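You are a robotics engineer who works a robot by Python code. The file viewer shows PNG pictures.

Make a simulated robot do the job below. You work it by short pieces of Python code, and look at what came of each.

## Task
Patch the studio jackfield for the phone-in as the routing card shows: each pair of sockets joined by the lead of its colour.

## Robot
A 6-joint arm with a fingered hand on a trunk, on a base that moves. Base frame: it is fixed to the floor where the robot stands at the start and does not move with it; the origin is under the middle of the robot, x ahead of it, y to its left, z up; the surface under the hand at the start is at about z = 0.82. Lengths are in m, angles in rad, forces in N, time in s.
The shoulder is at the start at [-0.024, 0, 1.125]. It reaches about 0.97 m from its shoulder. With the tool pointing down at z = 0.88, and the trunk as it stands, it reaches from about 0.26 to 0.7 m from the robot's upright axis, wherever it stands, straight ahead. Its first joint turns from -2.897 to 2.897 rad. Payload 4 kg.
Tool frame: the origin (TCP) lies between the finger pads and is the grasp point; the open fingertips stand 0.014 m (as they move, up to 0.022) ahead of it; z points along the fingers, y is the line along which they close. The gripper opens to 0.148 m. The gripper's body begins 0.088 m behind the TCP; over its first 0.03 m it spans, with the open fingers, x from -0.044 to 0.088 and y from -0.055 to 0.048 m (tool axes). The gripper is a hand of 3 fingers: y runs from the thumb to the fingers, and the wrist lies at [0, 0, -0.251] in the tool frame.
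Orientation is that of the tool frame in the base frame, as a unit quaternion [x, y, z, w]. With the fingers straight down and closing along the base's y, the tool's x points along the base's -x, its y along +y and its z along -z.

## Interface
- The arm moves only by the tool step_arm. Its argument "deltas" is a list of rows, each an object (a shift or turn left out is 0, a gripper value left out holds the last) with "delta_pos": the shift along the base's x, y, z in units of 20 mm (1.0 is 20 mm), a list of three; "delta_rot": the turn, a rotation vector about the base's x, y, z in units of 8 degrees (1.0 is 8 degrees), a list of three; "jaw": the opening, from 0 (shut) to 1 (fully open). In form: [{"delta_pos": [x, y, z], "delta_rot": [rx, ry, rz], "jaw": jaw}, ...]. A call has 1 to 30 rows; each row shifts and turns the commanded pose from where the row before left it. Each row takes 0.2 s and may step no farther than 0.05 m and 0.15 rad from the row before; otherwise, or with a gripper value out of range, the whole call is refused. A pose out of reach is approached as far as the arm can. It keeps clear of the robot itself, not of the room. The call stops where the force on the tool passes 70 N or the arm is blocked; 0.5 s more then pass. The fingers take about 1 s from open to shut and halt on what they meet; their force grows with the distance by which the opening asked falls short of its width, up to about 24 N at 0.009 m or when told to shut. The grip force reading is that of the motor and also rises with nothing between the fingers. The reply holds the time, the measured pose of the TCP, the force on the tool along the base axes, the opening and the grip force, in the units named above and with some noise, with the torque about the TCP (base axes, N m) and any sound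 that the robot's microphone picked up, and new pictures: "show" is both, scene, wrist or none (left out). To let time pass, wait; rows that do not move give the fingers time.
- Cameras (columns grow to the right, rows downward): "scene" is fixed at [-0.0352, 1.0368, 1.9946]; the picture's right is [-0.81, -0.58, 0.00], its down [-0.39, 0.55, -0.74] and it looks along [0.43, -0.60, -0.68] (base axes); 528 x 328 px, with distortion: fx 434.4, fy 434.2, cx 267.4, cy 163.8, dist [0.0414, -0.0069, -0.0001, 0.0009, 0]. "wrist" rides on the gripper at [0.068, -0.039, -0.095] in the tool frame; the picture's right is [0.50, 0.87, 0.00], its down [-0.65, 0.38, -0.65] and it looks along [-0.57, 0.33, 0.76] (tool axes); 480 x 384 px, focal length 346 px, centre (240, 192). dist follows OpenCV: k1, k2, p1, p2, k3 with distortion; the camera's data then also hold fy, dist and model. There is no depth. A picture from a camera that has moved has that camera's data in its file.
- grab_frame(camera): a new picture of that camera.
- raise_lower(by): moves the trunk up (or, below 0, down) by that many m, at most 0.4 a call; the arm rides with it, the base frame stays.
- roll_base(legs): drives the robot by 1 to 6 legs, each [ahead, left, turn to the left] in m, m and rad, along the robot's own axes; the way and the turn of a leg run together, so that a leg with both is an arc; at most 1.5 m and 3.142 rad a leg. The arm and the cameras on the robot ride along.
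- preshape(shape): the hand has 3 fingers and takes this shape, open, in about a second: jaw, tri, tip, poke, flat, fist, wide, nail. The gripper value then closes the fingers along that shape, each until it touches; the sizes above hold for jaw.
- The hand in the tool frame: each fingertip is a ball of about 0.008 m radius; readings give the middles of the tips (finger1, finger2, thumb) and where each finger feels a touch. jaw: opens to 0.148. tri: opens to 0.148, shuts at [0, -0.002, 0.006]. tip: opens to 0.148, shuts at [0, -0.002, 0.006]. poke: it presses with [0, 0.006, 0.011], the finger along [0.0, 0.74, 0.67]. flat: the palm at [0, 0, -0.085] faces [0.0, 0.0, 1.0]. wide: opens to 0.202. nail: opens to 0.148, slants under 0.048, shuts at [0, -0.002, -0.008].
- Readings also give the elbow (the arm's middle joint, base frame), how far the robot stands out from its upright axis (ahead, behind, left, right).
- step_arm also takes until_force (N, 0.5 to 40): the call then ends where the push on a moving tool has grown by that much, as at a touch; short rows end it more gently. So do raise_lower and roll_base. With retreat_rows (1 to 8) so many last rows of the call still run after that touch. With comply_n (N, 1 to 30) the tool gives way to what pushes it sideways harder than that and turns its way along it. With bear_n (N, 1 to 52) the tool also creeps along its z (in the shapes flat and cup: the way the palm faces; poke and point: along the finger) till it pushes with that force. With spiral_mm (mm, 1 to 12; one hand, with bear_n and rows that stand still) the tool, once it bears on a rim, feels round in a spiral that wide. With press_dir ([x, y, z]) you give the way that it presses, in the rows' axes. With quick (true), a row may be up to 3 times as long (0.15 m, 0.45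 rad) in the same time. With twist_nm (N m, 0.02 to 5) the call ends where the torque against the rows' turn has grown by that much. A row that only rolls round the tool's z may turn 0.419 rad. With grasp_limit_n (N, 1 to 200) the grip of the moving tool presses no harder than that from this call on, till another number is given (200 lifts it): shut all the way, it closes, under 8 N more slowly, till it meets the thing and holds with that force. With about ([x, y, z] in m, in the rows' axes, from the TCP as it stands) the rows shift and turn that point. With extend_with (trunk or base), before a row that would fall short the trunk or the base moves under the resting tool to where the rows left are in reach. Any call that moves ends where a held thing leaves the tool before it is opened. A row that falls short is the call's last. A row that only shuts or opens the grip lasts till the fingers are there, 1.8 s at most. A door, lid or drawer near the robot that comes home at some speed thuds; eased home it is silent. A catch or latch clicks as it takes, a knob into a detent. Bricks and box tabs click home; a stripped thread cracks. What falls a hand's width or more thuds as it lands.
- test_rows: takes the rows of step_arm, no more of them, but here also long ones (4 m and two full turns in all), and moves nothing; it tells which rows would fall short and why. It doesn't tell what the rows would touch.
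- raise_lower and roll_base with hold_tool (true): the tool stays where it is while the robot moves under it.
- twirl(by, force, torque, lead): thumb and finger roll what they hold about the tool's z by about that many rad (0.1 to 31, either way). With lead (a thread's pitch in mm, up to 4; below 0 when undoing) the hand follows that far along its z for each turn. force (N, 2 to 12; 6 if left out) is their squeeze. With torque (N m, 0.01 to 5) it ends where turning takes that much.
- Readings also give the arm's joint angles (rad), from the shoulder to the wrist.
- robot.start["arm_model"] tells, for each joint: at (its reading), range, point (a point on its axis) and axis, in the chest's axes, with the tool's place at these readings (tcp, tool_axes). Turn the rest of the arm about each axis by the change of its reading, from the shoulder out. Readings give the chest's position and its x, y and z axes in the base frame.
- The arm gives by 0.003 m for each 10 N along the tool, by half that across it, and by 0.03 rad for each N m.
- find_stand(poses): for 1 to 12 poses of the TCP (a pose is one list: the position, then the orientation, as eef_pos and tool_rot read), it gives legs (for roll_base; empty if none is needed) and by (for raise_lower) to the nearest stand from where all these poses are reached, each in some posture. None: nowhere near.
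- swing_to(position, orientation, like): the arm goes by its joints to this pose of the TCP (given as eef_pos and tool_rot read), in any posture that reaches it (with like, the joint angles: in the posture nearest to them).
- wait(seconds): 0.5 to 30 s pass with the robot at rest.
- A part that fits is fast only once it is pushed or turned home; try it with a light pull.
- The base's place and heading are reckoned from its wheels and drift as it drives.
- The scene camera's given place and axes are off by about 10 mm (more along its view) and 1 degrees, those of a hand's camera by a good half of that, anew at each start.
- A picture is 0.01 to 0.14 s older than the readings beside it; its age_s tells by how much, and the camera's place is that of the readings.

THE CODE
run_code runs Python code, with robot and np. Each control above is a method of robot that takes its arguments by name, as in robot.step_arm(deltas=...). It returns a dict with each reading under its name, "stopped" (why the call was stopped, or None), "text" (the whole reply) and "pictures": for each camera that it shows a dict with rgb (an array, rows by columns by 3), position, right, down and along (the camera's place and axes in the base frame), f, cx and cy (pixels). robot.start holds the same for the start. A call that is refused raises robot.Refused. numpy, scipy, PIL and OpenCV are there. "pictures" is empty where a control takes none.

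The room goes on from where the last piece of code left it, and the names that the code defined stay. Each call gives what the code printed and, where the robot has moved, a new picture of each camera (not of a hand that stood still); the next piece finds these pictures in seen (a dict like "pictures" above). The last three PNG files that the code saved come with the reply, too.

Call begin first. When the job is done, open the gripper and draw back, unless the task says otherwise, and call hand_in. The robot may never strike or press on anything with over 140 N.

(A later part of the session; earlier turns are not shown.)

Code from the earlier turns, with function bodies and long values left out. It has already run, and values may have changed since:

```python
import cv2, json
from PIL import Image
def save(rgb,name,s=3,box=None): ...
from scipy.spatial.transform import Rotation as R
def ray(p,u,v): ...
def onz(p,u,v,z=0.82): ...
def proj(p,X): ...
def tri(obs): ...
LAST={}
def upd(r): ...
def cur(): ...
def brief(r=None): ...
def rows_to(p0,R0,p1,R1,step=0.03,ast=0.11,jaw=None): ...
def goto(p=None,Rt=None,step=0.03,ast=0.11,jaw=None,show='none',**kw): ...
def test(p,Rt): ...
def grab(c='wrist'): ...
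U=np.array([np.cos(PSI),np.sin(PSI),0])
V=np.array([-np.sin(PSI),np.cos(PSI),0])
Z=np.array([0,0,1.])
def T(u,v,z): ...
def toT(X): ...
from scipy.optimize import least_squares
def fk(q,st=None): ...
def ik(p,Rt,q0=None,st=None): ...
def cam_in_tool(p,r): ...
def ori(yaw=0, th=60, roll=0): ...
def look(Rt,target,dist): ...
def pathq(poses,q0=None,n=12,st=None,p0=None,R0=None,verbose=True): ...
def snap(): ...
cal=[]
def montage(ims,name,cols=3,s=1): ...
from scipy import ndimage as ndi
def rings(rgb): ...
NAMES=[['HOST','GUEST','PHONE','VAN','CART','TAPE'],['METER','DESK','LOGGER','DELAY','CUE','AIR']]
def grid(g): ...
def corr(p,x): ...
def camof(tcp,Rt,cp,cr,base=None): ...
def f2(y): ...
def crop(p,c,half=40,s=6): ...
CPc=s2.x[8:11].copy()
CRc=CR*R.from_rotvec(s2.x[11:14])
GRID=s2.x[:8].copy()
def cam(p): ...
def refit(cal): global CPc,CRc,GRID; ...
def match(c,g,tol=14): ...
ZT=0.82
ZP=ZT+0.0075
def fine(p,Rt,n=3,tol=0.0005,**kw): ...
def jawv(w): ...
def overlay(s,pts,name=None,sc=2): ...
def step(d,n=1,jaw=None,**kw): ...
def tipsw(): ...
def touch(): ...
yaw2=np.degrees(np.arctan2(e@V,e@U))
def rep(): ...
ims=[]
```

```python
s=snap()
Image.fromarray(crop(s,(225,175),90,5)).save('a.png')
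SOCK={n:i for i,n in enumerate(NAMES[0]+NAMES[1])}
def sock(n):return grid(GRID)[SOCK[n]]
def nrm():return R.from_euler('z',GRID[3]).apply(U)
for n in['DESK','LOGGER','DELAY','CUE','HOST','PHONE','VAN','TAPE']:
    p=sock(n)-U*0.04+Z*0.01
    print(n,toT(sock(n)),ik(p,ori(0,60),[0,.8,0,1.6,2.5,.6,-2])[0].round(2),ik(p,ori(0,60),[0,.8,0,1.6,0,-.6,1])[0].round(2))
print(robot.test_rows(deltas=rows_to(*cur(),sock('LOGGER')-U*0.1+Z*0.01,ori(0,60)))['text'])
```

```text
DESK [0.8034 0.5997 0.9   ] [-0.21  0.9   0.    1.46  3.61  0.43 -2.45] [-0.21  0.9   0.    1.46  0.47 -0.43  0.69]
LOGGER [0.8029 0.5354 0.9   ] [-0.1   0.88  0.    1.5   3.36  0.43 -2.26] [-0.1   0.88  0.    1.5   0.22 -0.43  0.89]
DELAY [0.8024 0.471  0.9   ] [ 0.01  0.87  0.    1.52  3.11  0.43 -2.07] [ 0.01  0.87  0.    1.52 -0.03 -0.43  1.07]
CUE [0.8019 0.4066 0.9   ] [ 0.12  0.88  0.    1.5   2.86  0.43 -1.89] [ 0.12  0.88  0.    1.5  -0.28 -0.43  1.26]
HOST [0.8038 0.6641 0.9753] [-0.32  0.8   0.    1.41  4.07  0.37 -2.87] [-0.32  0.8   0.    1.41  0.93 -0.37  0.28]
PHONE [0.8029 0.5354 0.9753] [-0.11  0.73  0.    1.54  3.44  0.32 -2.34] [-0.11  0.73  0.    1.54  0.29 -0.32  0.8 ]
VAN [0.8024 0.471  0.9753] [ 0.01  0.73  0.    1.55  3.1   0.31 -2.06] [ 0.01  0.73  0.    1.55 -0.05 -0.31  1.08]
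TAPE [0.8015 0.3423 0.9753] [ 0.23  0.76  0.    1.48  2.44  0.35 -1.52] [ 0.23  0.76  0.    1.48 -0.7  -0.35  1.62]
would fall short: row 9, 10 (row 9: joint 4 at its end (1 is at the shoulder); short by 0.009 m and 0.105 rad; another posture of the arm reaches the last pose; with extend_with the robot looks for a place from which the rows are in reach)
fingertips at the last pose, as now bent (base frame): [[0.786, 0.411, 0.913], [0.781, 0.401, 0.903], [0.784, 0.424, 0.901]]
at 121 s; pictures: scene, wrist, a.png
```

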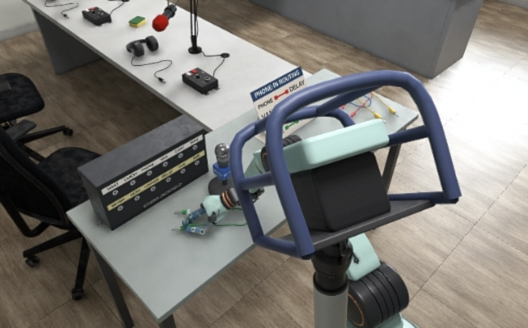

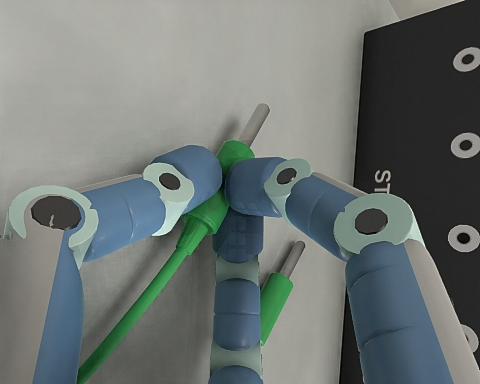

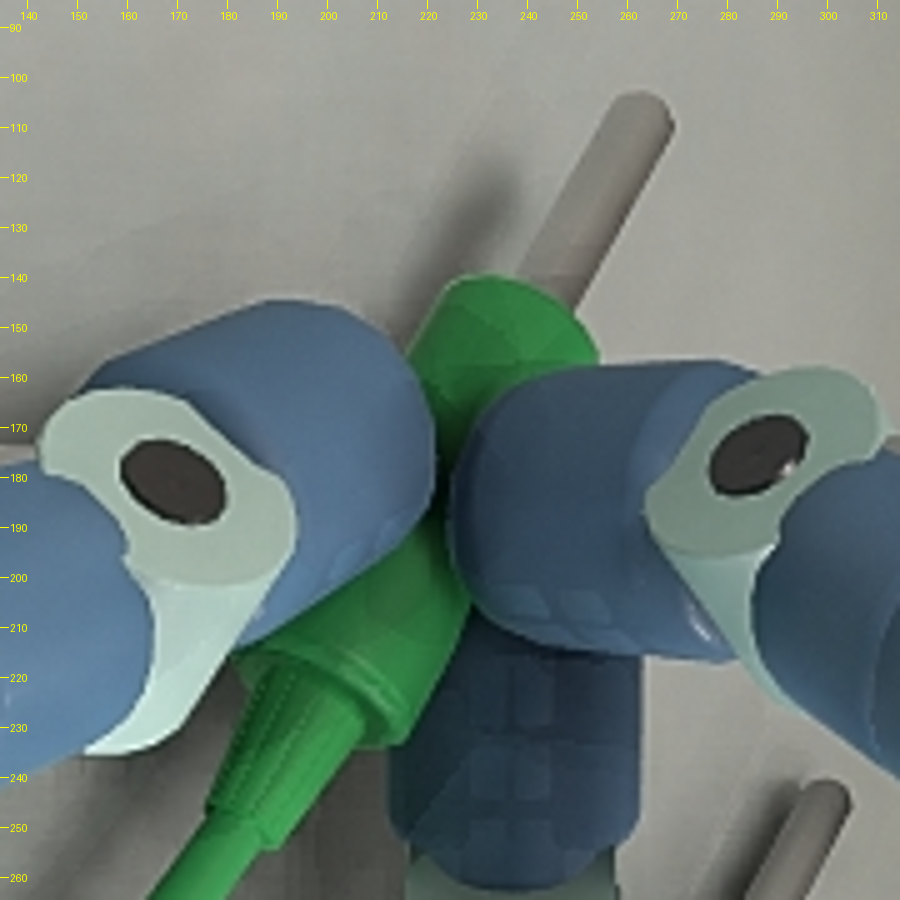

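```python
LB,RB,LP,RP=0.037,0.0075,0.0295,0.0032
def projm(c,X):
    X=np.atleast_2d(X)-c['position'];d=X@c['along']
    return np.c_[c['cx']+c['f']*(X@c['right'])/d,c['cy']+c['f']*(X@c['down'])/d]
def silh(c,rear,e,dims=None):
    LB_,RB_,LP_,RP_=dims or (LB,RB,LP,RP)
    o=c['position']-rear;op=o-(o@e)*e;D=np.linalg.norm(op);a=op/D;b=np.cross(e,a)
    P=[];N=[];K=[]
    def add(X,n,k):P.append(X);N.append(n);K.append(k)
    for sg in(1,-1):
        for Rr,ss,k in((RB_,np.linspace(0.002,LB_-0.002,12),0),(RP_,np.linspace(LB_+0.008,LB_+LP_-0.005,10),1)):
            ca=Rr/D;n=ca*a+sg*np.sqrt(1-ca*ca)*b
            for s_ in ss:add(rear+e*s_+Rr*n,n,k)
    for an in np.radians([-70,-55,-40,40,55,70]):
        n=np.cos(an)*a+np.sin(an)*b
        fs=1 if o@e<LB_ else -1; rs=-1 if o@e<0 else 1
        add(rear+e*LB_+RB_*(fs*np.cos(an)*a+np.sin(an)*b),e*np.cos(an)+np.sin(an)*b,0)
        if abs(an)>0.9:add(rear+RB_*(rs*np.cos(an)*a+np.sin(an)*b),-e*np.cos(an)+np.sin(an)*b,0)
    for an in np.radians([-20,0,20]):
        fs=1 if o@e<LB_ else -1
        add(rear+e*LB_+RB_*(fs*np.cos(an)*a+np.sin(an)*b),e*np.cos(an)+np.sin(an)*b,0)
    cb=rear+e*(LB_+LP_-RP_);vw=c['position']-cb;vw/=np.linalg.norm(vw);e2=e-(e@vw)*vw;e2/=np.linalg.norm(e2)
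    for an in np.radians([-50,-25,0,25,50]):
        n=np.cos(an)*e2+np.sin(an)*b;add(cb+RP_*n,n,2)
    P=np.array(P);N=np.array(N);uv=projm(c,P);n2=projm(c,P+1e-4*N)-uv
    return uv,n2/np.linalg.norm(n2,axis=1)[:,None],np.array(K)
def colmask(rgb,col):
    h=cv2.cvtColor(rgb,cv2.COLOR_RGB2HSV).astype(int);H,S_,V_=h[...,0],h[...,1],h[...,2]
    if col=='g':return (H>45)&(H<80)&(S_>100)&(V_>25)
    if col=='r':return ((H<8)|(H>170))&(S_>120)&(V_>35)
    if col=='y':return (H>17)&(H<33)&(S_>150)&(V_>45)
    if col=='b':return (H>106)&(H<122)&(S_>165)&(V_>35)
    if col=='f':return (H>92)&(H<112)&(S_>60)&(S_<165)&(V_>25)
def fitplug(s,col,rear,e,c=None,ontable=False,prior=None,rng=(8,5,3,2),dims=None,name=None,half=85,sc=4):
    c=c or cam(s);img=cv2.GaussianBlur(s['rgb'].astype(np.float32),(0,0),0.6)
    cm=cv2.GaussianBlur(colmask(s['rgb'],col).astype(np.float32),(0,0),0.7);fm=colmask(s['rgb'],'f').astype(np.float32)
    samp=lambda A,uv:ndi.map_coordinates(A,[uv[...,1],uv[...,0]],order=1,mode='nearest')
    b1=np.cross(e,Z if abs(e[2])<.9 else U);b1/=np.linalg.norm(b1);b2=np.cross(e,b1)
    def pose(y):
        ee=e+y[3]*b1+(0 if ontable else y[4])*b2;return rear+y[:3]*0.001*np.array([1,1,0 if ontable else 1]),ee/np.linalg.norm(ee)
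    y=np.zeros(5)
    for w in rng:
        uv,n,K=silh(c,*pose(y),dims);t=np.arange(-w,w+.01,.25)
        Q=uv[:,None]+t[None,:,None]*n[:,None];Qi=Q-0.8*n[:,None];Qo=Q+0.8*n[:,None]
        gr=np.sqrt(sum((samp(img[...,k],Qi)-samp(img[...,k],Qo))**2 for k in range(3)))
        ins=samp(cm,Q-2*n[:,None])*(1-samp(cm,Q+2*n[:,None]))
        sco=np.where(K[:,None]==0,gr*ins,gr*(1-samp(cm,Q-2*n[:,None]))*(1-samp(cm,Q+2*n[:,None])))*np.exp(-0.5*(t/w)**2)
        j=sco.argmax(1);i=np.arange(len(j));tg=Q[i,j]
        ok=(sco[i,j]>np.where(K==0,12,8))&(samp(fm,tg+2.5*n)<.5)&(samp(fm,tg-2.5*n)<.5)&(j>0)&(j<len(t)-1)&(tg[:,0]>1)&(tg[:,0]<478)&(tg[:,1]>1)&(tg[:,1]<382)
        def f(y):
            r_,e_=pose(y);u2,_,_=silh(c,r_,e_,dims)
            res=((u2-tg)*n).sum(1)[ok]/0.4
            return np.r_[res,y[:3]/20,y[3:]/0.5,prior(r_,e_) if prior else []]
        so=least_squares(f,y,loss='soft_l1',diff_step=None,x_scale=[1,1,1,.02,.02]);y=so.x
    r_,e_=pose(y);uv,n,K=silh(c,r_,e_,dims);rms=np.sqrt(np.mean(so.fun[:ok.sum()]**2))*0.4
    ce=projm(c,r_+e_*0.03)[0];x0,y0=int(ce[0]-half),int(ce[1]-half);im=crop(s,ce,half,sc)
    for p_,o_ in zip(uv,ok):cv2.circle(im,(int((p_[0]-x0+.5)*sc),int((p_[1]-y0+.5)*sc)),2,(255,0,255) if o_ else (0,255,255),-1)
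    if name:Image.fromarray(im).save(name)
    return r_,e_,dict(n=int(ok.sum()),rms=round(float(rms),2),im=im)
def rel(s,rear,e):
    # in the nominal grasp axes: forward, left, up
    M=(s['Rt']*ori(0,60).inv()).inv();return toT(M.apply(rear-s['tcp'])),toT(M.apply(e))
f0=np.cos(np.radians(yaw2))*U+np.sin(np.radians(yaw2))*V
for dims in[None,(0.037,0.007,0.0295,0.0032),(0.036,0.007,0.030,0.0032),(0.038,0.0075,0.028,0.0032)]:
    r_,e_,info=fitplug(s,'g',s['tcp']-0.015*f0-0.011*Z,f0,name='a.png' if dims is None else None,dims=dims)
    print(rel(s,r_,e_),rel(s,r_+e_*0.0665,e_)[0],info['n'],info['rms'])
print([rel(s,s['tcp']+s['Rt'].apply(t),U)[0] for t in s['tips']])
```

```text
(array([-0.0098, -0.0032, -0.0144]), array([0.9979, 0.0609, 0.0206])) [ 0.0565  0.0008 -0.013 ] 39 0.29
(array([-0.011 , -0.0012, -0.0124]), array([0.9992, 0.039 , 0.0054])) [ 0.0555  0.0014 -0.012 ] 40 0.31
(array([-0.0124,  0.0013, -0.0089]), array([ 0.9995,  0.0175, -0.0254])) [ 0.054   0.0025 -0.0106] 40 0.34
(array([-0.0082, -0.0061, -0.0189]), array([0.9916, 0.0982, 0.0842])) [ 0.0577  0.0005 -0.0133] 40 0.35
[array([ 0.0041, -0.0009,  0.003 ]), array([ 0.    , -0.0104, -0.007 ]), array([ 0.0002,  0.011 , -0.0074])]
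at 121 s; pictures: a.png
```

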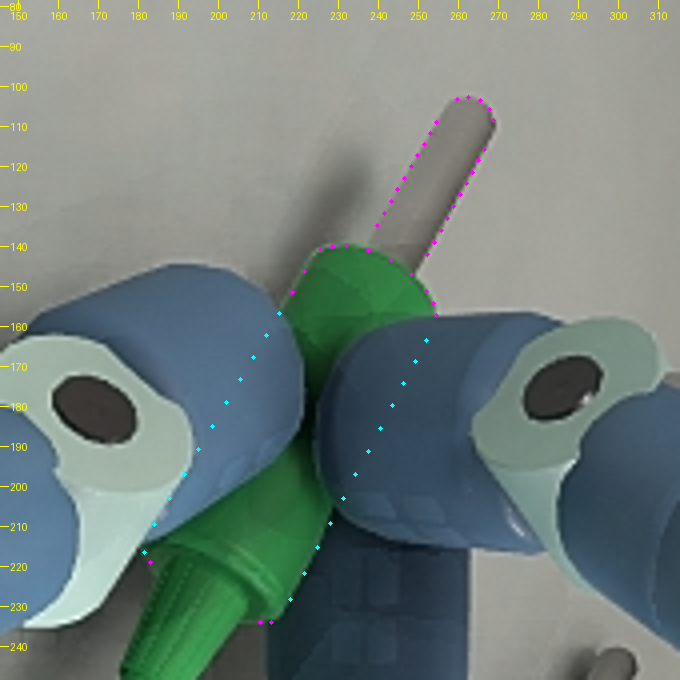

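```python
e1=T(0.7201-0.678,0.52-0.4678,0);e1/=np.linalg.norm(e1);r1=T(0.7201,0.52,ZP)-e1*0.0665
def targets(s,col,r_,e_,c,w=2.5):
    img=cv2.GaussianBlur(s['rgb'].astype(np.float32),(0,0),0.6);fm=colmask(s['rgb'],'f').astype(np.float32)
    samp=lambda A,uv:ndi.map_coordinates(A,[uv[...,1],uv[...,0]],order=1,mode='nearest')
    uv,n,K=silh(c,r_,e_);t=np.arange(-w,w+.01,.1);Q=uv[:,None]+t[None,:,None]*n[:,None]
    gr=np.sqrt(sum((samp(img[...,k],Q-0.6*n[:,None])-samp(img[...,k],Q+0.6*n[:,None]))**2 for k in range(3)))
    j=gr.argmax(1);i=np.arange(len(j));tg=Q[i,j]
    ok=(gr[i,j]>10)&(samp(fm,tg+2.5*n)<.5)&(samp(fm,tg-2.5*n)<.5)&(j>0)&(j<len(t)-1)&(tg[:,1]<382)
    return tg,n,ok
D=[]
for k in[0,1,3,4,6,7,8,9,11,13]:
    r_,e_,info=fitplug(cal[k],'g',r1,e1,ontable=True,rng=(4,3,2));print(k,toT(r_),toT(e_),info['n'],info['rms'])
    D.append((cam(cal[k]),r_,e_,*targets(cal[k],'g',r_,e_,cam(cal[k]))))
def f(y):
    res=[]
    for i,(c,r_,e_,tg,n,ok) in enumerate(D):
        z=y[4+3*i:7+3*i];uv,_,_=silh(c,r_+np.r_[z[:2],0]*.001,R.from_euler('z',z[2]*.02).apply(e_),y[:4]*.001)
        res.append(((uv-tg)*n).sum(1)[ok])
    return np.concatenate(res)
so=least_squares(f,np.r_[37,7.5,29.5,3.2,np.zeros(3*len(D))],loss='soft_l1',f_scale=.3);print(so.x[:4],np.sqrt(np.mean(so.fun**2)))
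```

```text
0 [0.6783 0.4689 0.8275] [0.6306 0.7761 0.    ] 62 0.37
1 [0.6779 0.4674 0.8275] [0.6235 0.7818 0.    ] 60 0.37
3 [0.6789 0.4671 0.8275] [0.6257 0.7801 0.    ] 60 0.69
4 [0.6783 0.4679 0.8275] [0.6226 0.7825 0.    ] 60 0.65
6 [0.6786 0.4668 0.8275] [0.6208 0.7839 0.    ] 62 0.37
7 [0.6772 0.4681 0.8275] [0.6216 0.7833 0.    ] 36 0.38
8 [0.6778 0.4685 0.8275] [0.6312 0.7757 0.    ] 62 0.55
9 [0.6786 0.4684 0.8275] [0.637  0.7709 0.    ] 58 0.76
11 [0.6778 0.4679 0.8275] [0.6102 0.7922 0.    ] 37 0.63
13 [0.6783 0.4691 0.8275] [0.633  0.7741 0.    ] 61 0.61
Traceback (most recent call last):
  File "code26", line 21, in <module>
    so=least_squares(f,np.r_[37,7.5,29.5,3.2,np.zeros(3*len(D))],loss='soft_l1',f_scale=.3);print(so.x[:4],np.sqrt(np.mean(so.fun**2)))
  File "code26", line 18, in f
    z=y[4+3*i:7+3*i];uv,_,_=silh(c,r_+np.r_[z[:2],0]*.001,R.from_euler('z',z[2]*.02).apply(e_),y[:4]*.001)
                            ~~~~^^^^^^^^^^^^^^^^^^^^^^^^^^^^^^^^^^^^^^^^^^^^^^^^^^^^^^^^^^^^^^^^^^^^^^^^^^
  File "code25", line 7, in silh
    LB_,RB_,LP_,RP_=dims or (LB,RB,LP,RP)
                    ^^^^^^^^^^^^^^^^^^^^^
ValueError: The truth value of an array with more than one element is ambiguous. Use a.any() or a.all()
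at 121 s; pictures: none, as the robot has not moved
```

```python
def f(y):
    res=[]
    for i,(c,r_,e_,tg,n,ok) in enumerate(D):
        z=y[4+3*i:7+3*i];uv,_,_=silh(c,r_+np.r_[z[:2],0]*.001,R.from_euler('z',z[2]*.02).apply(e_),tuple(y[:4]*.001))
        res.append(((uv-tg)*n).sum(1)[ok])
    return np.concatenate(res)
so=least_squares(f,np.r_[37,7.5,29.5,3.2,np.zeros(3*len(D))],loss='soft_l1',f_scale=.3,max_nfev=20);print(so.x[:4],np.sqrt(np.mean(so.fun**2)))
LB,RB,LP,RP=so.x[:4]*.001
r_,e_,info=fitplug(s,'g',s['tcp']-0.015*f0-0.011*Z,f0)
print(rel(s,r_,e_),rel(s,r_+e_*(LB+LP),e_)[0],info['n'],info['rms'])
```

```text
[36.4525  7.3241 30.3046  2.7783] 0.5769461352283715
(array([-0.0115, -0.0003, -0.0111]), array([ 0.9996,  0.0269, -0.0085])) [ 0.0553  0.0015 -0.0117] 40 0.56
at 121 s; pictures: none, as the robot has not moved
```

```python
LB,RB,LP,RP=0.0365,0.0073,0.030,0.0031
def solve124(p,q):
    def f(x):
        qq=q.copy();qq[[0,1,3]]=x;return fk(qq)[0]-p
    qq=q.copy();qq[[0,1,3]]=least_squares(f,q[[0,1,3]]).x;return qq
def wrist_rows(way,dq=0.09,dp=0.02):
    # way: list of (p, q567); returns rows and poses
    q=np.array(LAST['joint angles']);P0,M0,_=fk(q);p0=P0.copy();rows=[];poses=[]
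    for p1,w1 in way:
        w0=q[4:].copy();n=int(np.ceil(max(np.abs(np.array(w1)-w0).max()/dq,np.linalg.norm(p1-p0)/dp,1)))
        for k in range(1,n+1):
            q[4:]=w0+(np.array(w1)-w0)*k/n;q=solve124(p0+(p1-p0)*k/n,q);P,M,_=fk(q)
            rows.append({'delta_pos':list(map(float,(P-P0)/0.02)),'delta_rot':list(map(float,R.from_matrix(M@M0.T).as_rotvec()/np.radians(8)))});P0,M0=P,M;poses.append((P,M,q.copy()))
        p0=p1
    return rows,poses
goto(T(0.63,0.535,0.93),None,step=0.01);rep()
pt=T(0.66,0.535,0.93);qN,_=ik(pt,ori(0,60),[0,.8,0,1.6,0,-.6,1]);print(qN,LAST['joint angles'])
rows,poses=wrist_rows([(T(0.64,0.535,0.93),[0.8,0.3,-0.1]),(T(0.65,0.535,0.93),[0.8,-0.2,0.1]),(pt,qN[4:])])
for P,M,q in poses[::3]:print(toT(P),toT(M@(s['Rt'].inv().apply(e_))),toT(M[:,2]),q.round(2))
print(len(rows),max(np.linalg.norm(r['delta_rot']) for r in rows)*np.radians(8))
print(robot.test_rows(deltas=rows[:30])['text'])
```

```text
w 0.0159 gf 15.1 F [0.2, 0.7, -0.1] z 0.9293 tips [[0.003, 0.0015, 0.0008], [-0.0104, 0.006, 0.0035], [0.0001, -0.0127, 0.0039]] ['touch: [[-0.0009, 0.0003, 0.0057], [-0.009, 0.0024, 0.0047], [-0.0034, -0.01, 0.0053]]'] [0.9318 0.9223 0.922 ] None
[-0.1242  0.6751  0.      1.9273  0.1804 -0.6464  0.9465] [0.229, 0.817, 0.0, 1.578, 1.489, 1.011, -1.361]
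[0.6292 0.5359 0.9295] [ 0.5019  0.8629 -0.0588] [ 0.4265  0.7231 -0.5434] [ 0.22  0.8   0.    1.58  1.44  0.96 -1.28]
[0.6315 0.5357 0.9296] [ 0.557   0.8039 -0.2084] [ 0.4066  0.6285 -0.663 ] [ 0.17  0.74  0.    1.58  1.31  0.82 -1.02]
[0.6338 0.5355 0.9297] [ 0.6171  0.7124 -0.334 ] [ 0.4049  0.5166 -0.7544] [ 0.13  0.7   0.    1.59  1.17  0.68 -0.77]
[0.6361 0.5353 0.9298] [ 0.681   0.5972 -0.4237] [ 0.4211  0.3982 -0.8149] [ 0.07  0.66  0.    1.61  1.03  0.54 -0.52]
[0.6385 0.5351 0.9299] [ 0.7462  0.4705 -0.4709] [ 0.4537  0.2839 -0.8447] [ 0.02  0.63  0.    1.64  0.89  0.39 -0.27]
[0.6417 0.535  0.93  ] [ 0.8206  0.3366 -0.4619] [ 0.5187  0.1701 -0.8378] [-0.03  0.61  0.    1.69  0.8   0.22 -0.07]
[0.6467 0.535  0.93  ] [ 0.9004  0.1947 -0.3889] [ 0.6184  0.0403 -0.7848] [-0.1   0.6   0.    1.77  0.8  -0.03  0.03]
[0.651 0.535 0.93 ] [ 0.9513  0.0884 -0.2951] [ 0.698  -0.0546 -0.714 ] [-0.15  0.61  0.    1.82  0.74 -0.24  0.18]
[0.654 0.535 0.93 ] [ 0.9778  0.0486 -0.2036] [ 0.7581 -0.0701 -0.6483] [-0.16  0.63  0.    1.86  0.55 -0.38  0.44]
[0.657 0.535 0.93 ] [ 0.994   0.0304 -0.1046] [ 0.8161 -0.0509 -0.5756] [-0.15  0.65  0.    1.9   0.37 -0.51  0.69]
[0.66  0.535 0.93 ] [ 0.9995  0.0269 -0.0085] [ 0.866  0.    -0.5  ] [-0.12  0.68  0.    1.93  0.18 -0.65  0.95]
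31 0.0636378799397332
every row is in reach
fingertips at the last pose, as now bent (base frame): [[0.744, 0.416, 0.932], [0.74, 0.406, 0.923], [0.743, 0.429, 0.921]]
at 123 s; pictures: scene, wrist
```

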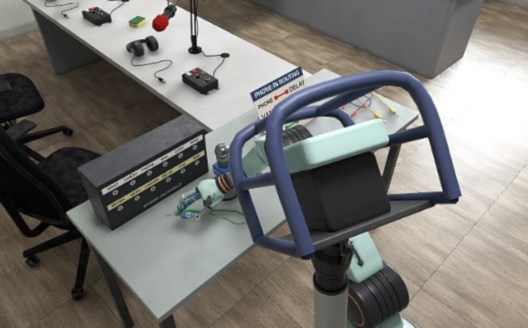

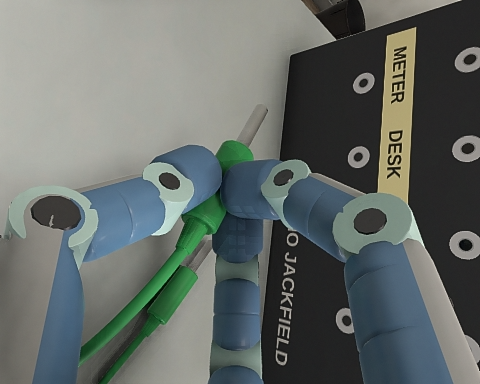

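```python
def run(rows,**kw):
    while rows:
        r=upd(robot.step_arm(deltas=rows[:30],**kw));rows=rows[30:]
        if r['stopped']:print('STOPPED',r['stopped']);break
    return r
run(rows);brief()
s=snap();rep()
def nominal(s):
    M=s['Rt']*ori(0,60).inv();return s['tcp']+M.apply(T(-0.0115,0,-0.011)),M.apply(U)
r_,e_,info=fitplug(s,'g',*nominal(s),name='a.png');print(rel(s,r_,e_),rel(s,r_+e_*(LB+LP),e_)[0],info['n'],info['rms'])
print(match(s,GRID))
```

```text
STOPPED stopped in row 28: the held thing left the tool; the commanded pose is now the measured one
stop: stopped in row 28: the held thing left the tool; the commanded pose is now the measured one | pos [0.7394, 0.4185, 0.9293] F [0.0, 0.3, 0.7] w 0.0114 gf 19.2 q [-0.154, 0.641, 0.0, 1.869, 0.457, -0.449, 0.567] | ['heard: thud']
w 0.0074 gf 0.0 F [0.01, 0.01, 0.04] z 0.9293 tips [[0.0078, 0.005, 0.0051], [-0.0094, 0.0052, 0.0046], [-0.0001, -0.0102, 0.0062]] [] [0.9335 0.9235 0.9202] None
(array([-0.0032, -0.0084,  0.008 ]), array([ 0.9233,  0.1306, -0.3613])) [ 0.0582  0.0003 -0.0161] 3 0.15
[(4, array([466.565, 178.244]), array([ 0.1443, -1.8038])), (5, array([463.1524, 232.4698]), array([ 0.9348, -1.0404])), (8, array([330.6989,   9.6739]), array([0.7088, 0.3291])), (9, array([348.8317,  97.9403]), array([ 0.3996, -1.9416])), (10, array([361.8884, 162.6474]), array([ 0.3888, -1.3864]))]
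at 130 s; pictures: scene, wrist, a.png
```

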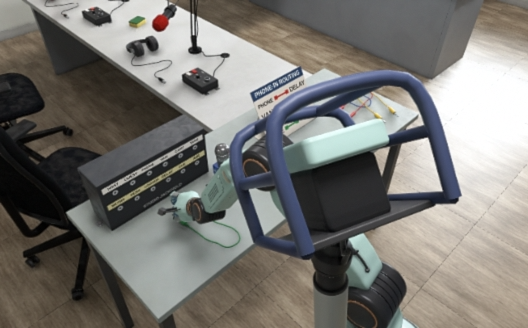

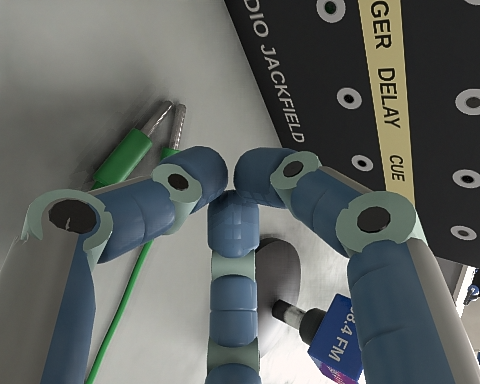

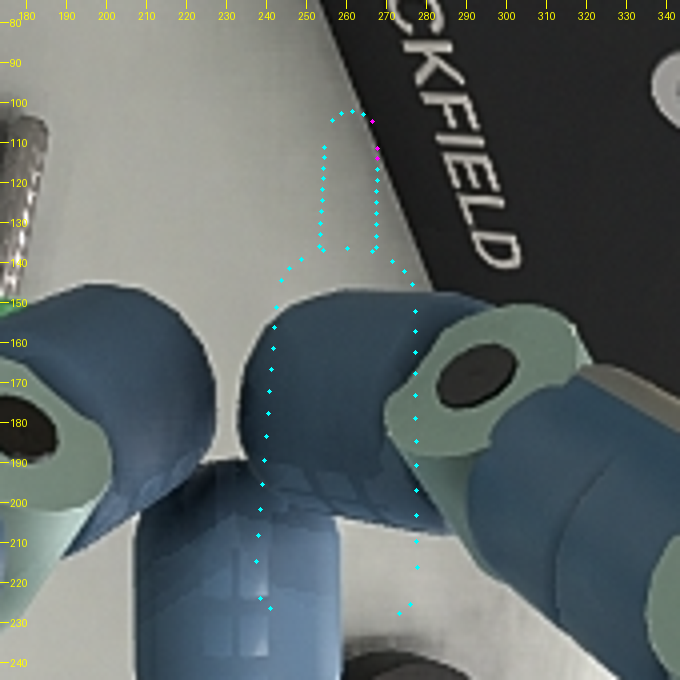

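```python
goto(T(0.58,0.58,1.0),ori(0,60),jaw=1.0);brief()
for sh in ['flat','fist','poke']:
    upd(robot.preshape(shape=sh));print(sh,LAST['width'],LAST['fingertips'])
    for j in [0.5,0.15]:
        step(Z*0,1,jaw=j);print('  ',j,LAST['width'],LAST['fingertips'])
upd(robot.preshape(shape='tri'))
ct=camof(np.zeros(3),R.identity(),CPc,CRc);n=np.array([0.5,-0.866,0])
for nm,(u,v) in dict(jdist=(318.5,158),jmid=(406,212),ndist=(341.5,162),nmid=(463,206)).items():
    o,d=ray(ct,u,v);X=o+d*(0.009-o@n)/(d@n);print(nm,X@[0.866,0.5,0],X[2])
s=snap();save(s['rgb'],'a.png',2)
```

```text
stop: None | pos [0.6663, 0.4767, 0.9996] F [0.4, 0.1, -0.7] w 0.147 gf 0.1 q [-0.265, 0.41, 0.0, 2.199, 0.384, -0.67, 0.834] | []
flat 0.0001 [[0.0158, 0.0147, 0.0163], [-0.0178, 0.0099, 0.0161], [0.0004, 0.0295, -0.007]]
   0.5 0.0001 [[0.0131, 0.0119, 0.0155], [-0.015, 0.0078, 0.0148], [0.0001, 0.0325, -0.01]]
   0.15 0.0001 [[0.0131, 0.0119, 0.0155], [-0.015, 0.0078, 0.0148], [0.0001, 0.0325, -0.01]]
fist 0.0001 [[-0.0168, -0.0119, -0.0201], [0.0147, -0.0222, -0.0404], [0.0006, 0.037, -0.0363]]
   0.5 0.0001 [[-0.0171, -0.0109, -0.0209], [0.0146, -0.0221, -0.0411], [0.0004, 0.0364, -0.0407]]
   0.15 0.0001 [[-0.0171, -0.0109, -0.0209], [0.0156, -0.0223, -0.042], [-0.0001, 0.0376, -0.0412]]
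poke 0.0001 [[0.0152, 0.0086, -0.0302], [-0.0152, 0.0092, -0.0301], [0.0006, 0.0031, 0.0053]]
   0.5 0.0001 [[0.0169, 0.0088, -0.0324], [-0.0155, 0.0095, -0.0312], [0.0005, 0.0006, 0.0062]]
   0.15 0.0001 [[0.0169, 0.0088, -0.0324], [-0.0155, 0.0095, -0.0312], [0.0005, 0.0006, 0.0062]]
jdist 0.03500613093661948 -0.009931530409753322
jmid 0.049538687126462394 -0.0403513896869729
ndist 0.040713449350844325 -0.015892611727057804
nmid 0.059458464394659696 -0.04376102997955641
at 168 s; pictures: scene, wrist, a.png
```

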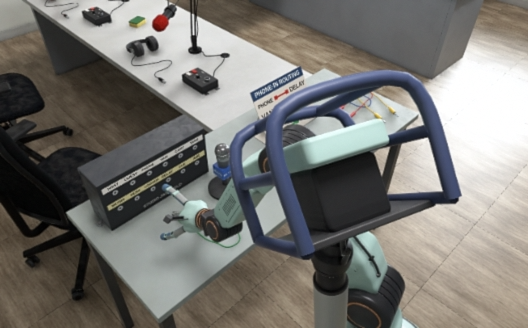

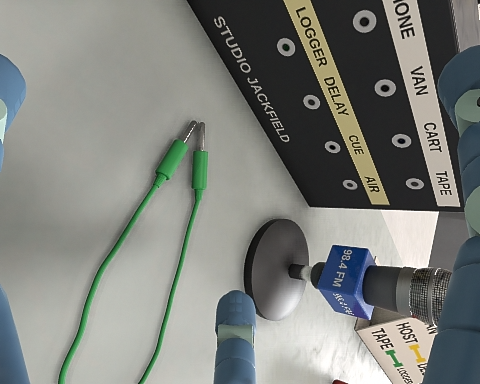

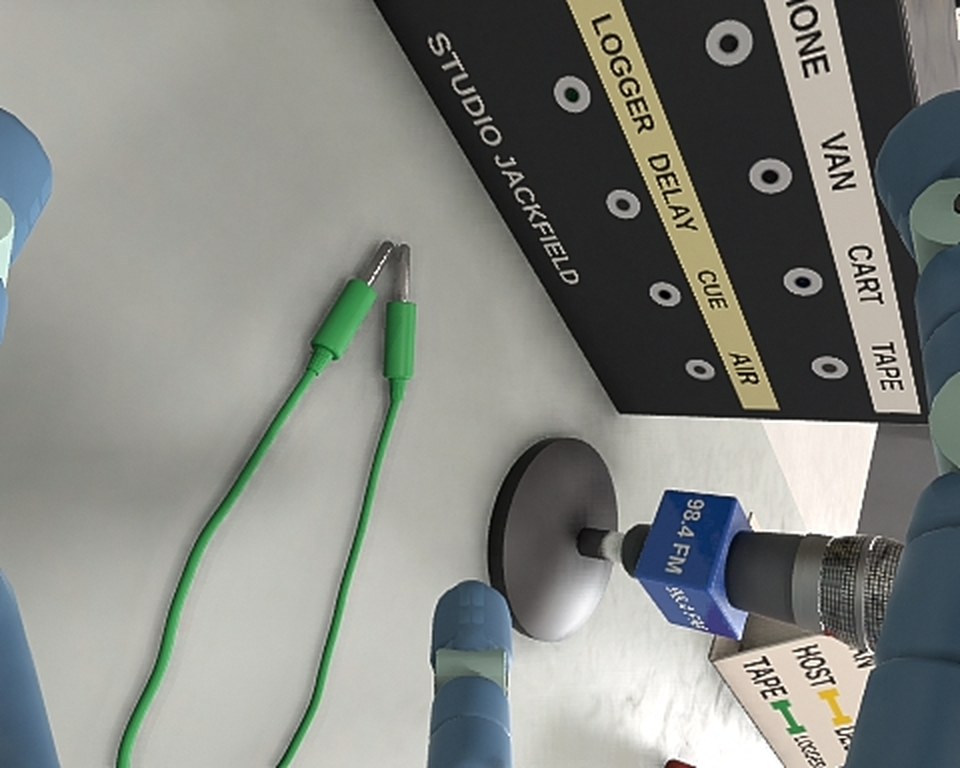

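```python
def locate(s,col,tip_px,rear_px,name=None,**kw):
    c=cam(s);t=onz(c,*tip_px,ZP);r=onz(c,*rear_px,ZP);e=(t-r)/np.linalg.norm(t-r)
    r_,e_,info=fitplug(s,col,t-e*(LB+LP) if kw.pop('usetip',False) else r,e,ontable=True,rng=(4,3,2),name=name,**kw)
    print('rear',toT(r_),'yaw %.1f'%yawof(e_),'len %.4f'%np.linalg.norm(t-r),info['n'],info['rms']);return r_,e_,info
def yawof(e):return np.degrees(np.arctan2(e@V,e@U))
ZP=ZT+RB
rA,eA,i1=locate(s,'g',(195.5,120.5),(163.5,174.5),half=45,sc=5)
rB,eB,i2=locate(s,'g',(202,121.5),(199.5,188),half=45,sc=5)
print(np.linalg.norm(rA-rB))
def topview(ss,u0=0.38,u1=0.86,v0=0.2,v1=0.85,res=0.001,z=None,name='top.png'):
    z=z or ZT+0.003
    us=np.arange(u1,u0,-res);vs=np.arange(v1,v0,-res);X=us[:,None,None]*U+vs[None,:,None]*V+z*Z
    out=np.zeros(X.shape,np.uint8)
    for s in ss:
        c=cam(s);uv=projm(c,X.reshape(-1,3)).reshape(len(us),len(vs),2).astype(np.float32)
        im=cv2.remap(s['rgb'],uv[...,0],uv[...,1],cv2.INTER_LINEAR);ok=((X-c['position'])@c['along']>0)&(im.sum(2)>0)
        fm=cv2.remap(ndi.binary_dilation(FMASK,iterations=2).astype(np.uint8),uv[...,0],uv[...,1],cv2.INTER_NEAREST)>0
        ok&=~fm;out[ok]=im[ok]
    for u in np.arange(np.ceil(u0*20)/20,u1,0.05):
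        y=int((u1-u)/res);cv2.line(out,(0,y),(8,y),(255,255,0));cv2.putText(out,'%.2f'%u,(10,y+4),0,0.35,(255,255,0))
    for v in np.arange(np.ceil(v0*20)/20,v1,0.05):
        x=int((v1-v)/res);cv2.line(out,(x,0),(x,8),(255,255,0));cv2.putText(out,'%.2f'%v,(x-12,20),0,0.35,(255,255,0))
    if name:Image.fromarray(out).save(name)
    return out
FMASK=np.zeros((384,480),np.uint8)
for poly in([(0,52),(15,60),(26,85),(22,110),(0,145)],[(0,275),(12,305),(32,384),(0,384)],[(216,300),(225,290),(247,290),(256,300),(256,384),(213,384)],[(480,43),(455,50),(438,75),(445,100),(457,120),(456,170),(465,235),(452,255),(422,384),(480,384)]):cv2.fillPoly(FMASK,[np.array(poly)],1)
FMASK=FMASK>0
topview([s])
```

```text
rear [0.6527 0.521  0.8273] yaw 6.2 len 0.0665 60 0.37
rear [0.6727 0.481  0.8273] yaw 36.1 len 0.0668 59 0.55
0.044724963374860996
at 168 s; pictures: top.png
```

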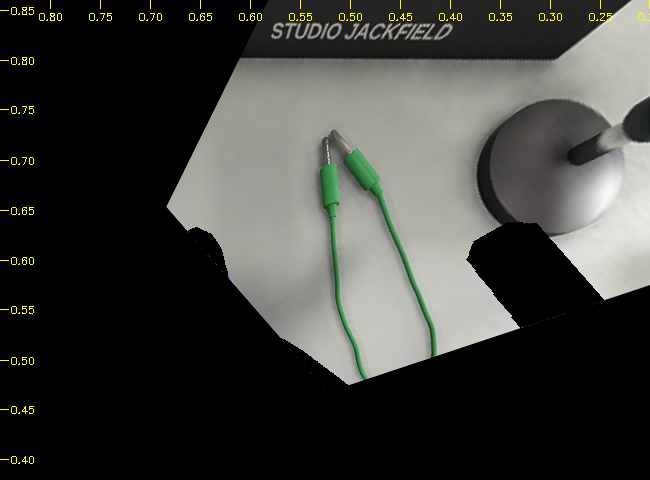

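```python
def rel(s,rear,e,th=60):
    M=(s['Rt']*ori(0,th).inv()).inv();return toT(M.apply(rear-s['tcp'])),toT(M.apply(e))
TH=56
step(Z*0,1,jaw=jawv(0.031))
Rg=ori(yawof(eA),TH);pinch=rA+eA*0.014
print(pathq([(pinch+Z*0.06,Rg),(pinch+Z*0.01,Rg)]))
goto(pinch+Z*0.06,Rg);goto(pinch+Z*0.028,Rg,step=0.01)
s=snap();rA,eA,info=fitplug(s,'g',rA,eA,ontable=True,name='a.png');print(toT(rA),yawof(eA),info['n'],info['rms'])
Rg=ori(yawof(eA),TH);pinch=rA+eA*0.014
fine(pinch+Z*0.02,Rg);print(tipsw(),toT(pinch))
step(-Z*0.008,8,until_force=2.0);rep()
```

```text
[0.6666 0.5225 0.8873] q [-0.05  0.76  0.    1.86 -0.1  -0.58  1.08] min|q6| 0.58 margin 0.39 err 0.0000 jump 0.04
[0.6666 0.5225 0.8373] q [-0.05  0.88  0.    1.81 -0.09 -0.66  1.07] min|q6| 0.59 margin 0.71 err 0.0000 jump 0.01
(np.True_, array([-0.0477,  0.877 ,  0.    ,  1.8094, -0.0882, -0.6552,  1.0735]))
[0.6527 0.5222 0.8273] 6.181200773781176 51 0.71
[[0.6844 0.5246 0.8622]
 [0.6678 0.5029 0.8336]
 [0.6632 0.5427 0.834 ]] [0.6666 0.5237 0.8273]
w 0.0309 gf 0.1 F [-0.2, 0.3, 1.8] z 0.842 tips [[0.0195, 0.0112, 0.0056], [-0.0201, 0.0112, 0.0059], [0.0001, -0.0231, 0.0064]] ['touch: [-, -, [-0.0048, -0.0244, 0.015]]'] [0.8575 0.8288 0.829 ] stopped in row 8: the force on the tool changed by as much as was asked; the commanded pose now lies on the row's line, as far along as the tool got
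at 178 s; pictures: scene, wrist, a.png
```

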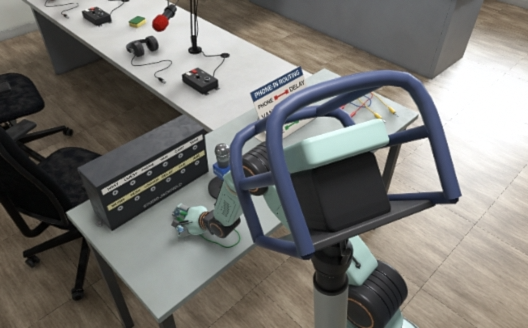

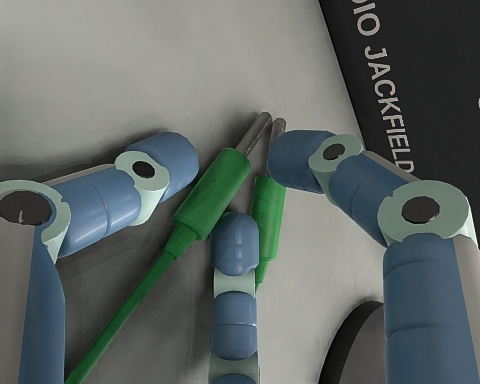

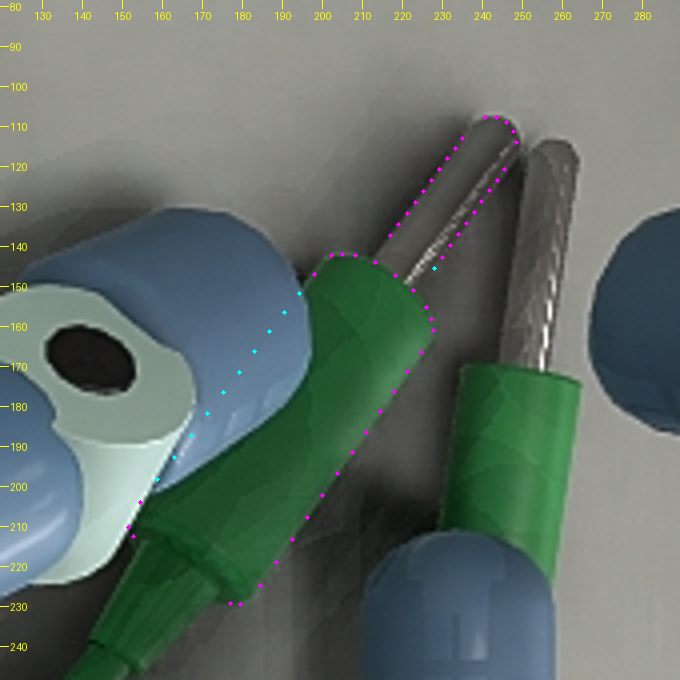

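```python
ims=[]
def hold(n=2):
    return step(Z*0,n)
for w,dz in ((0.027,0.003),(0.023,0.003),(0.020,0.002),(0.017,0.0015)):
    step(-Z*dz,2,jaw=jawv(w));hold();rep()
    ims.append(grab()['rgb'][60:300,120:360])
montage(ims,'a.png',4,1.8)
```

```text
w 0.0266 gf 0.1 F [-0.43, -1.0, 4.3] z 0.841 tips [[0.0174, 0.0104, 0.0049], [-0.0179, 0.0106, 0.0062], [-0.0004, -0.0214, 0.0055]] ['touch: [-, [-0.0268, 0.0098, 0.0114], [-0.0061, -0.0211, 0.0149]]'] [0.8551 0.829  0.8288] None
w 0.0228 gf 0.2 F [0.43, -0.82, 5.53] z 0.8396 tips [[0.0167, 0.0087, 0.006], [-0.0172, 0.01, 0.006], [0.0002, -0.0181, 0.0058]] ['touch: [-, [-0.0233, 0.0089, 0.011], [-0.0055, -0.0204, 0.0154]]'] [0.8519 0.828  0.829 ] None
w 0.0203 gf 2.1 F [-0.37, 0.82, 5.61] z 0.8369 tips [[0.0134, 0.0079, 0.006], [-0.0143, 0.0087, 0.0043], [0.0001, -0.0146, 0.0035]] ['touch: [-, [-0.0168, 0.0047, 0.0085], [-0.0036, -0.0153, 0.0119]]'] [0.8465 0.8278 0.829 ] None
w 0.0182 gf 4.5 F [-0.39, 0.61, 4.94] z 0.8367 tips [[0.0097, 0.0058, 0.0042], [-0.0134, 0.0092, 0.0048], [-0.0009, -0.0146, 0.0053]] ['touch: [-, [-0.0113, 0.0037, 0.0057], [-0.0038, -0.0128, 0.0102]]'] [0.8438 0.8282 0.8271] None
at 185 s; pictures: scene, wrist, a.png
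```

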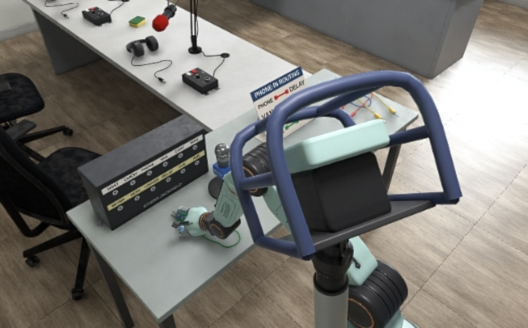

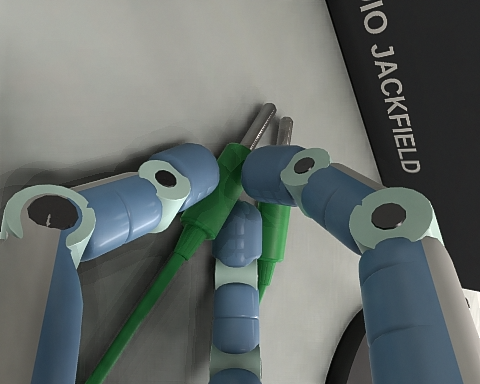

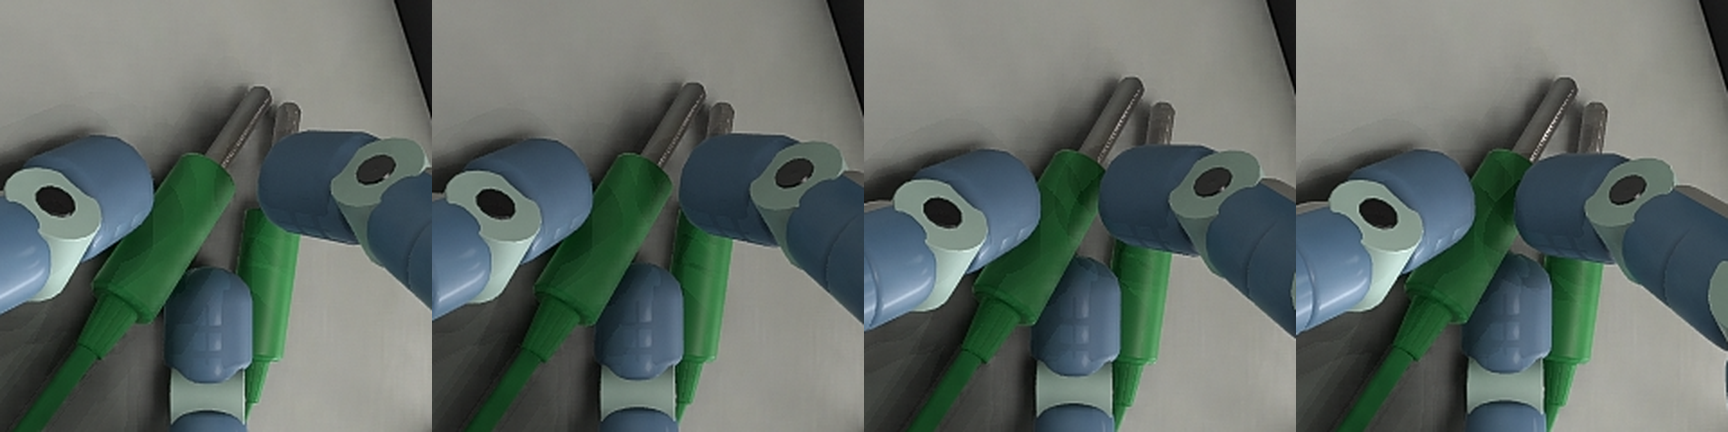

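```python
def nominal(s,th=None):
    M=s['Rt']*ori(0,th or TH).inv();return s['tcp']+M.apply(T(-0.013,0,-0.009)),M.apply(U)
def inhand(col,init=None,name=None,usep=True,**kw):
    s=snap();tips=s['tcp']+s['Rt'].apply(s['tips']);mid=(tips[1]+tips[2])/2;lat=(tips[2]-tips[1]);lat/=np.linalg.norm(lat)
    def prior(r,e):
        d=mid-r;d=d-(d@e)*e;return [d@lat/0.0005]
    if init is None:r0,e0=nominal(s)
    else:r0,e0=s['tcp']+s['Rt'].apply(init[0]),s['Rt'].apply(init[1])
    r_,e_,info=fitplug(s,col,r0,e0,prior=prior if usep else None,name=name,**kw)
    up=np.cross(e_,lat);up*=np.sign(up@s['Rt'].apply([.866,.5,0]))
    off=[np.round(1000*np.array([(t-r_)@e_,(t-r_)@lat,(t-r_)@up]),1).tolist() for t in tips]
    a,b=rel(s,r_,e_,TH)
    print('tips(s,lat,up)',off,'pitch %.1f yaw %.1f'%(np.degrees(np.arcsin(b[2])),np.degrees(np.arctan2(b[1],b[0]))),'tip',(a+b*(LB+LP)).round(4),'n',info['n'],info['rms'],'gf',LAST['grip_force'],'w',LAST['width'])
    return (s['Rt'].inv().apply(r_-s['tcp']),s['Rt'].inv().apply(e_)),info['im'],s
ims=[]
step(Z*0.012,6);hold();rep();H,im,s=inhand('g');ims.append(im)
for w in(0.014,0.011):
    step(Z*0,1,jaw=jawv(w));hold();rep();H,im,s=inhand('g',H);ims.append(im)
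montage(ims,'a.png',3,0.8)
```

```text
w 0.0167 gf 1.1 F [-0.39, 0.19, 0.11] z 0.8459 tips [[0.0113, 0.0075, 0.0049], [-0.014, 0.0085, 0.0054], [-0.0001, -0.0172, 0.0056]] ['touch: [-, [-0.0119, 0.001, 0.0067], [-0.0039, -0.0106, 0.0065]]'] [0.8544 0.8364 0.8356] None
tips(s,lat,up) [[27.3, -2.9, 17.6], [17.2, -17.6, -0.8], [14.7, 11.3, -0.8]] pitch -1.9 yaw -7.3 tip [ 0.051  -0.0046 -0.0106] n 25 0.82 gf 0.0 w 0.0164
w 0.0159 gf 2.6 F [-0.09, -0.51, 0.08] z 0.8459 tips [[0.0097, 0.0045, 0.0037], [-0.0133, 0.0079, 0.0051], [-0.0005, -0.015, 0.0052]] ['touch: [-, [-0.0118, 0.0024, 0.006], [-0.0043, -0.0104, 0.0066]]'] [0.8527 0.8368 0.8364] None
tips(s,lat,up) [[23.8, -5.7, 12.6], [19.4, -19.8, -4.1], [14.6, 6.4, -4.1]] pitch -6.5 yaw -10.5 tip [ 0.0494 -0.0057 -0.0109] n 25 0.98 gf 3.1 w 0.0159
w 0.0146 gf 6.2 F [-0.16, 0.13, 0.06] z 0.8459 tips [[0.0044, 0.0026, 0.0019], [-0.0119, 0.0079, 0.0046], [-0.0003, -0.0135, 0.0051]] ['touch: [[0.0011, 0.0008, 0.0071], [-0.0109, 0.0035, 0.0062], [-0.0038, -0.0099, 0.0057]]'] [0.8491 0.8381 0.8372] None
tips(s,lat,up) [[18.1, -3.4, 11.4], [16.8, -15.8, -0.3], [13.5, 8.6, -0.3]] pitch -5.1 yaw -8.1 tip [ 0.0512 -0.0063 -0.0125] n 29 0.95 gf 7.0 w 0.0146
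at 191 s; pictures: scene, wrist, a.png
```

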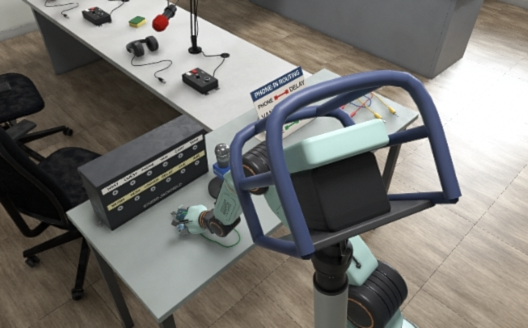

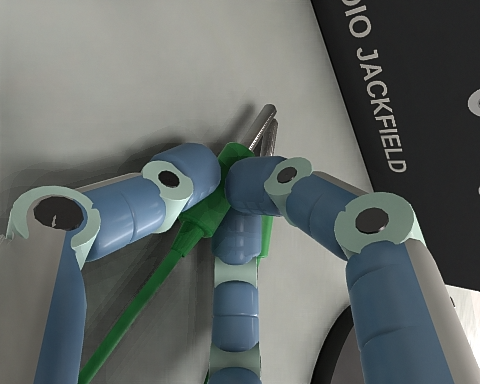

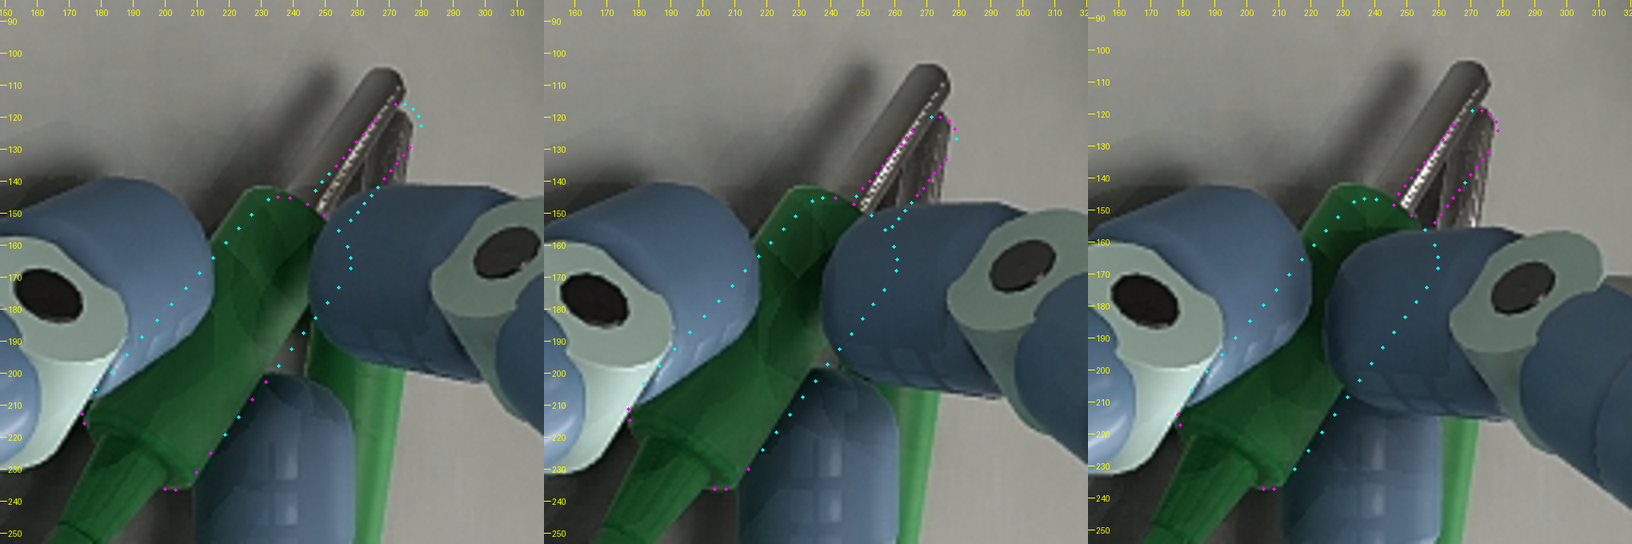

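```python
CT=camof(np.zeros(3),R.identity(),CPc,CRc)
def init_px(ball,rear):
    n=np.array([-0.5,0.866,0]);P=[]
    for px in(ball,rear):
        o,d=ray(CT,*px);P.append(o-d*(o@n)/(d@n))
    e=P[0]-P[1];print('len',np.linalg.norm(e));return P[1],e/np.linalg.norm(e)
step(V*0.04+Z*0.004,8);hold();rep()
H=init_px((268.5,110),(196,226.5))
H,im,s=inhand('g',H,name='a.png',rng=(4,3,2))
```

```text
w 0.0144 gf 4.6 F [0.1, 0.28, -0.01] z 0.8493 tips [[0.0066, 0.0044, 0.0023], [-0.0136, 0.0069, 0.0061], [-0.0001, -0.0146, 0.0048]] ['touch: [-, [-0.0123, 0.0024, 0.0057], [-0.0043, -0.0101, 0.0059]]'] [0.8546 0.839  0.8405] None
len 0.06653232819116195
tips(s,lat,up) [[20.4, 0.7, 17.2], [13.7, -12.3, 2.5], [14.0, 13.1, 2.5]] pitch 1.5 yaw 1.8 tip [ 0.0528  0.0014 -0.0107] n 38 0.31 gf 4.4 w 0.0144
at 194 s; pictures: scene, wrist, a.png
```

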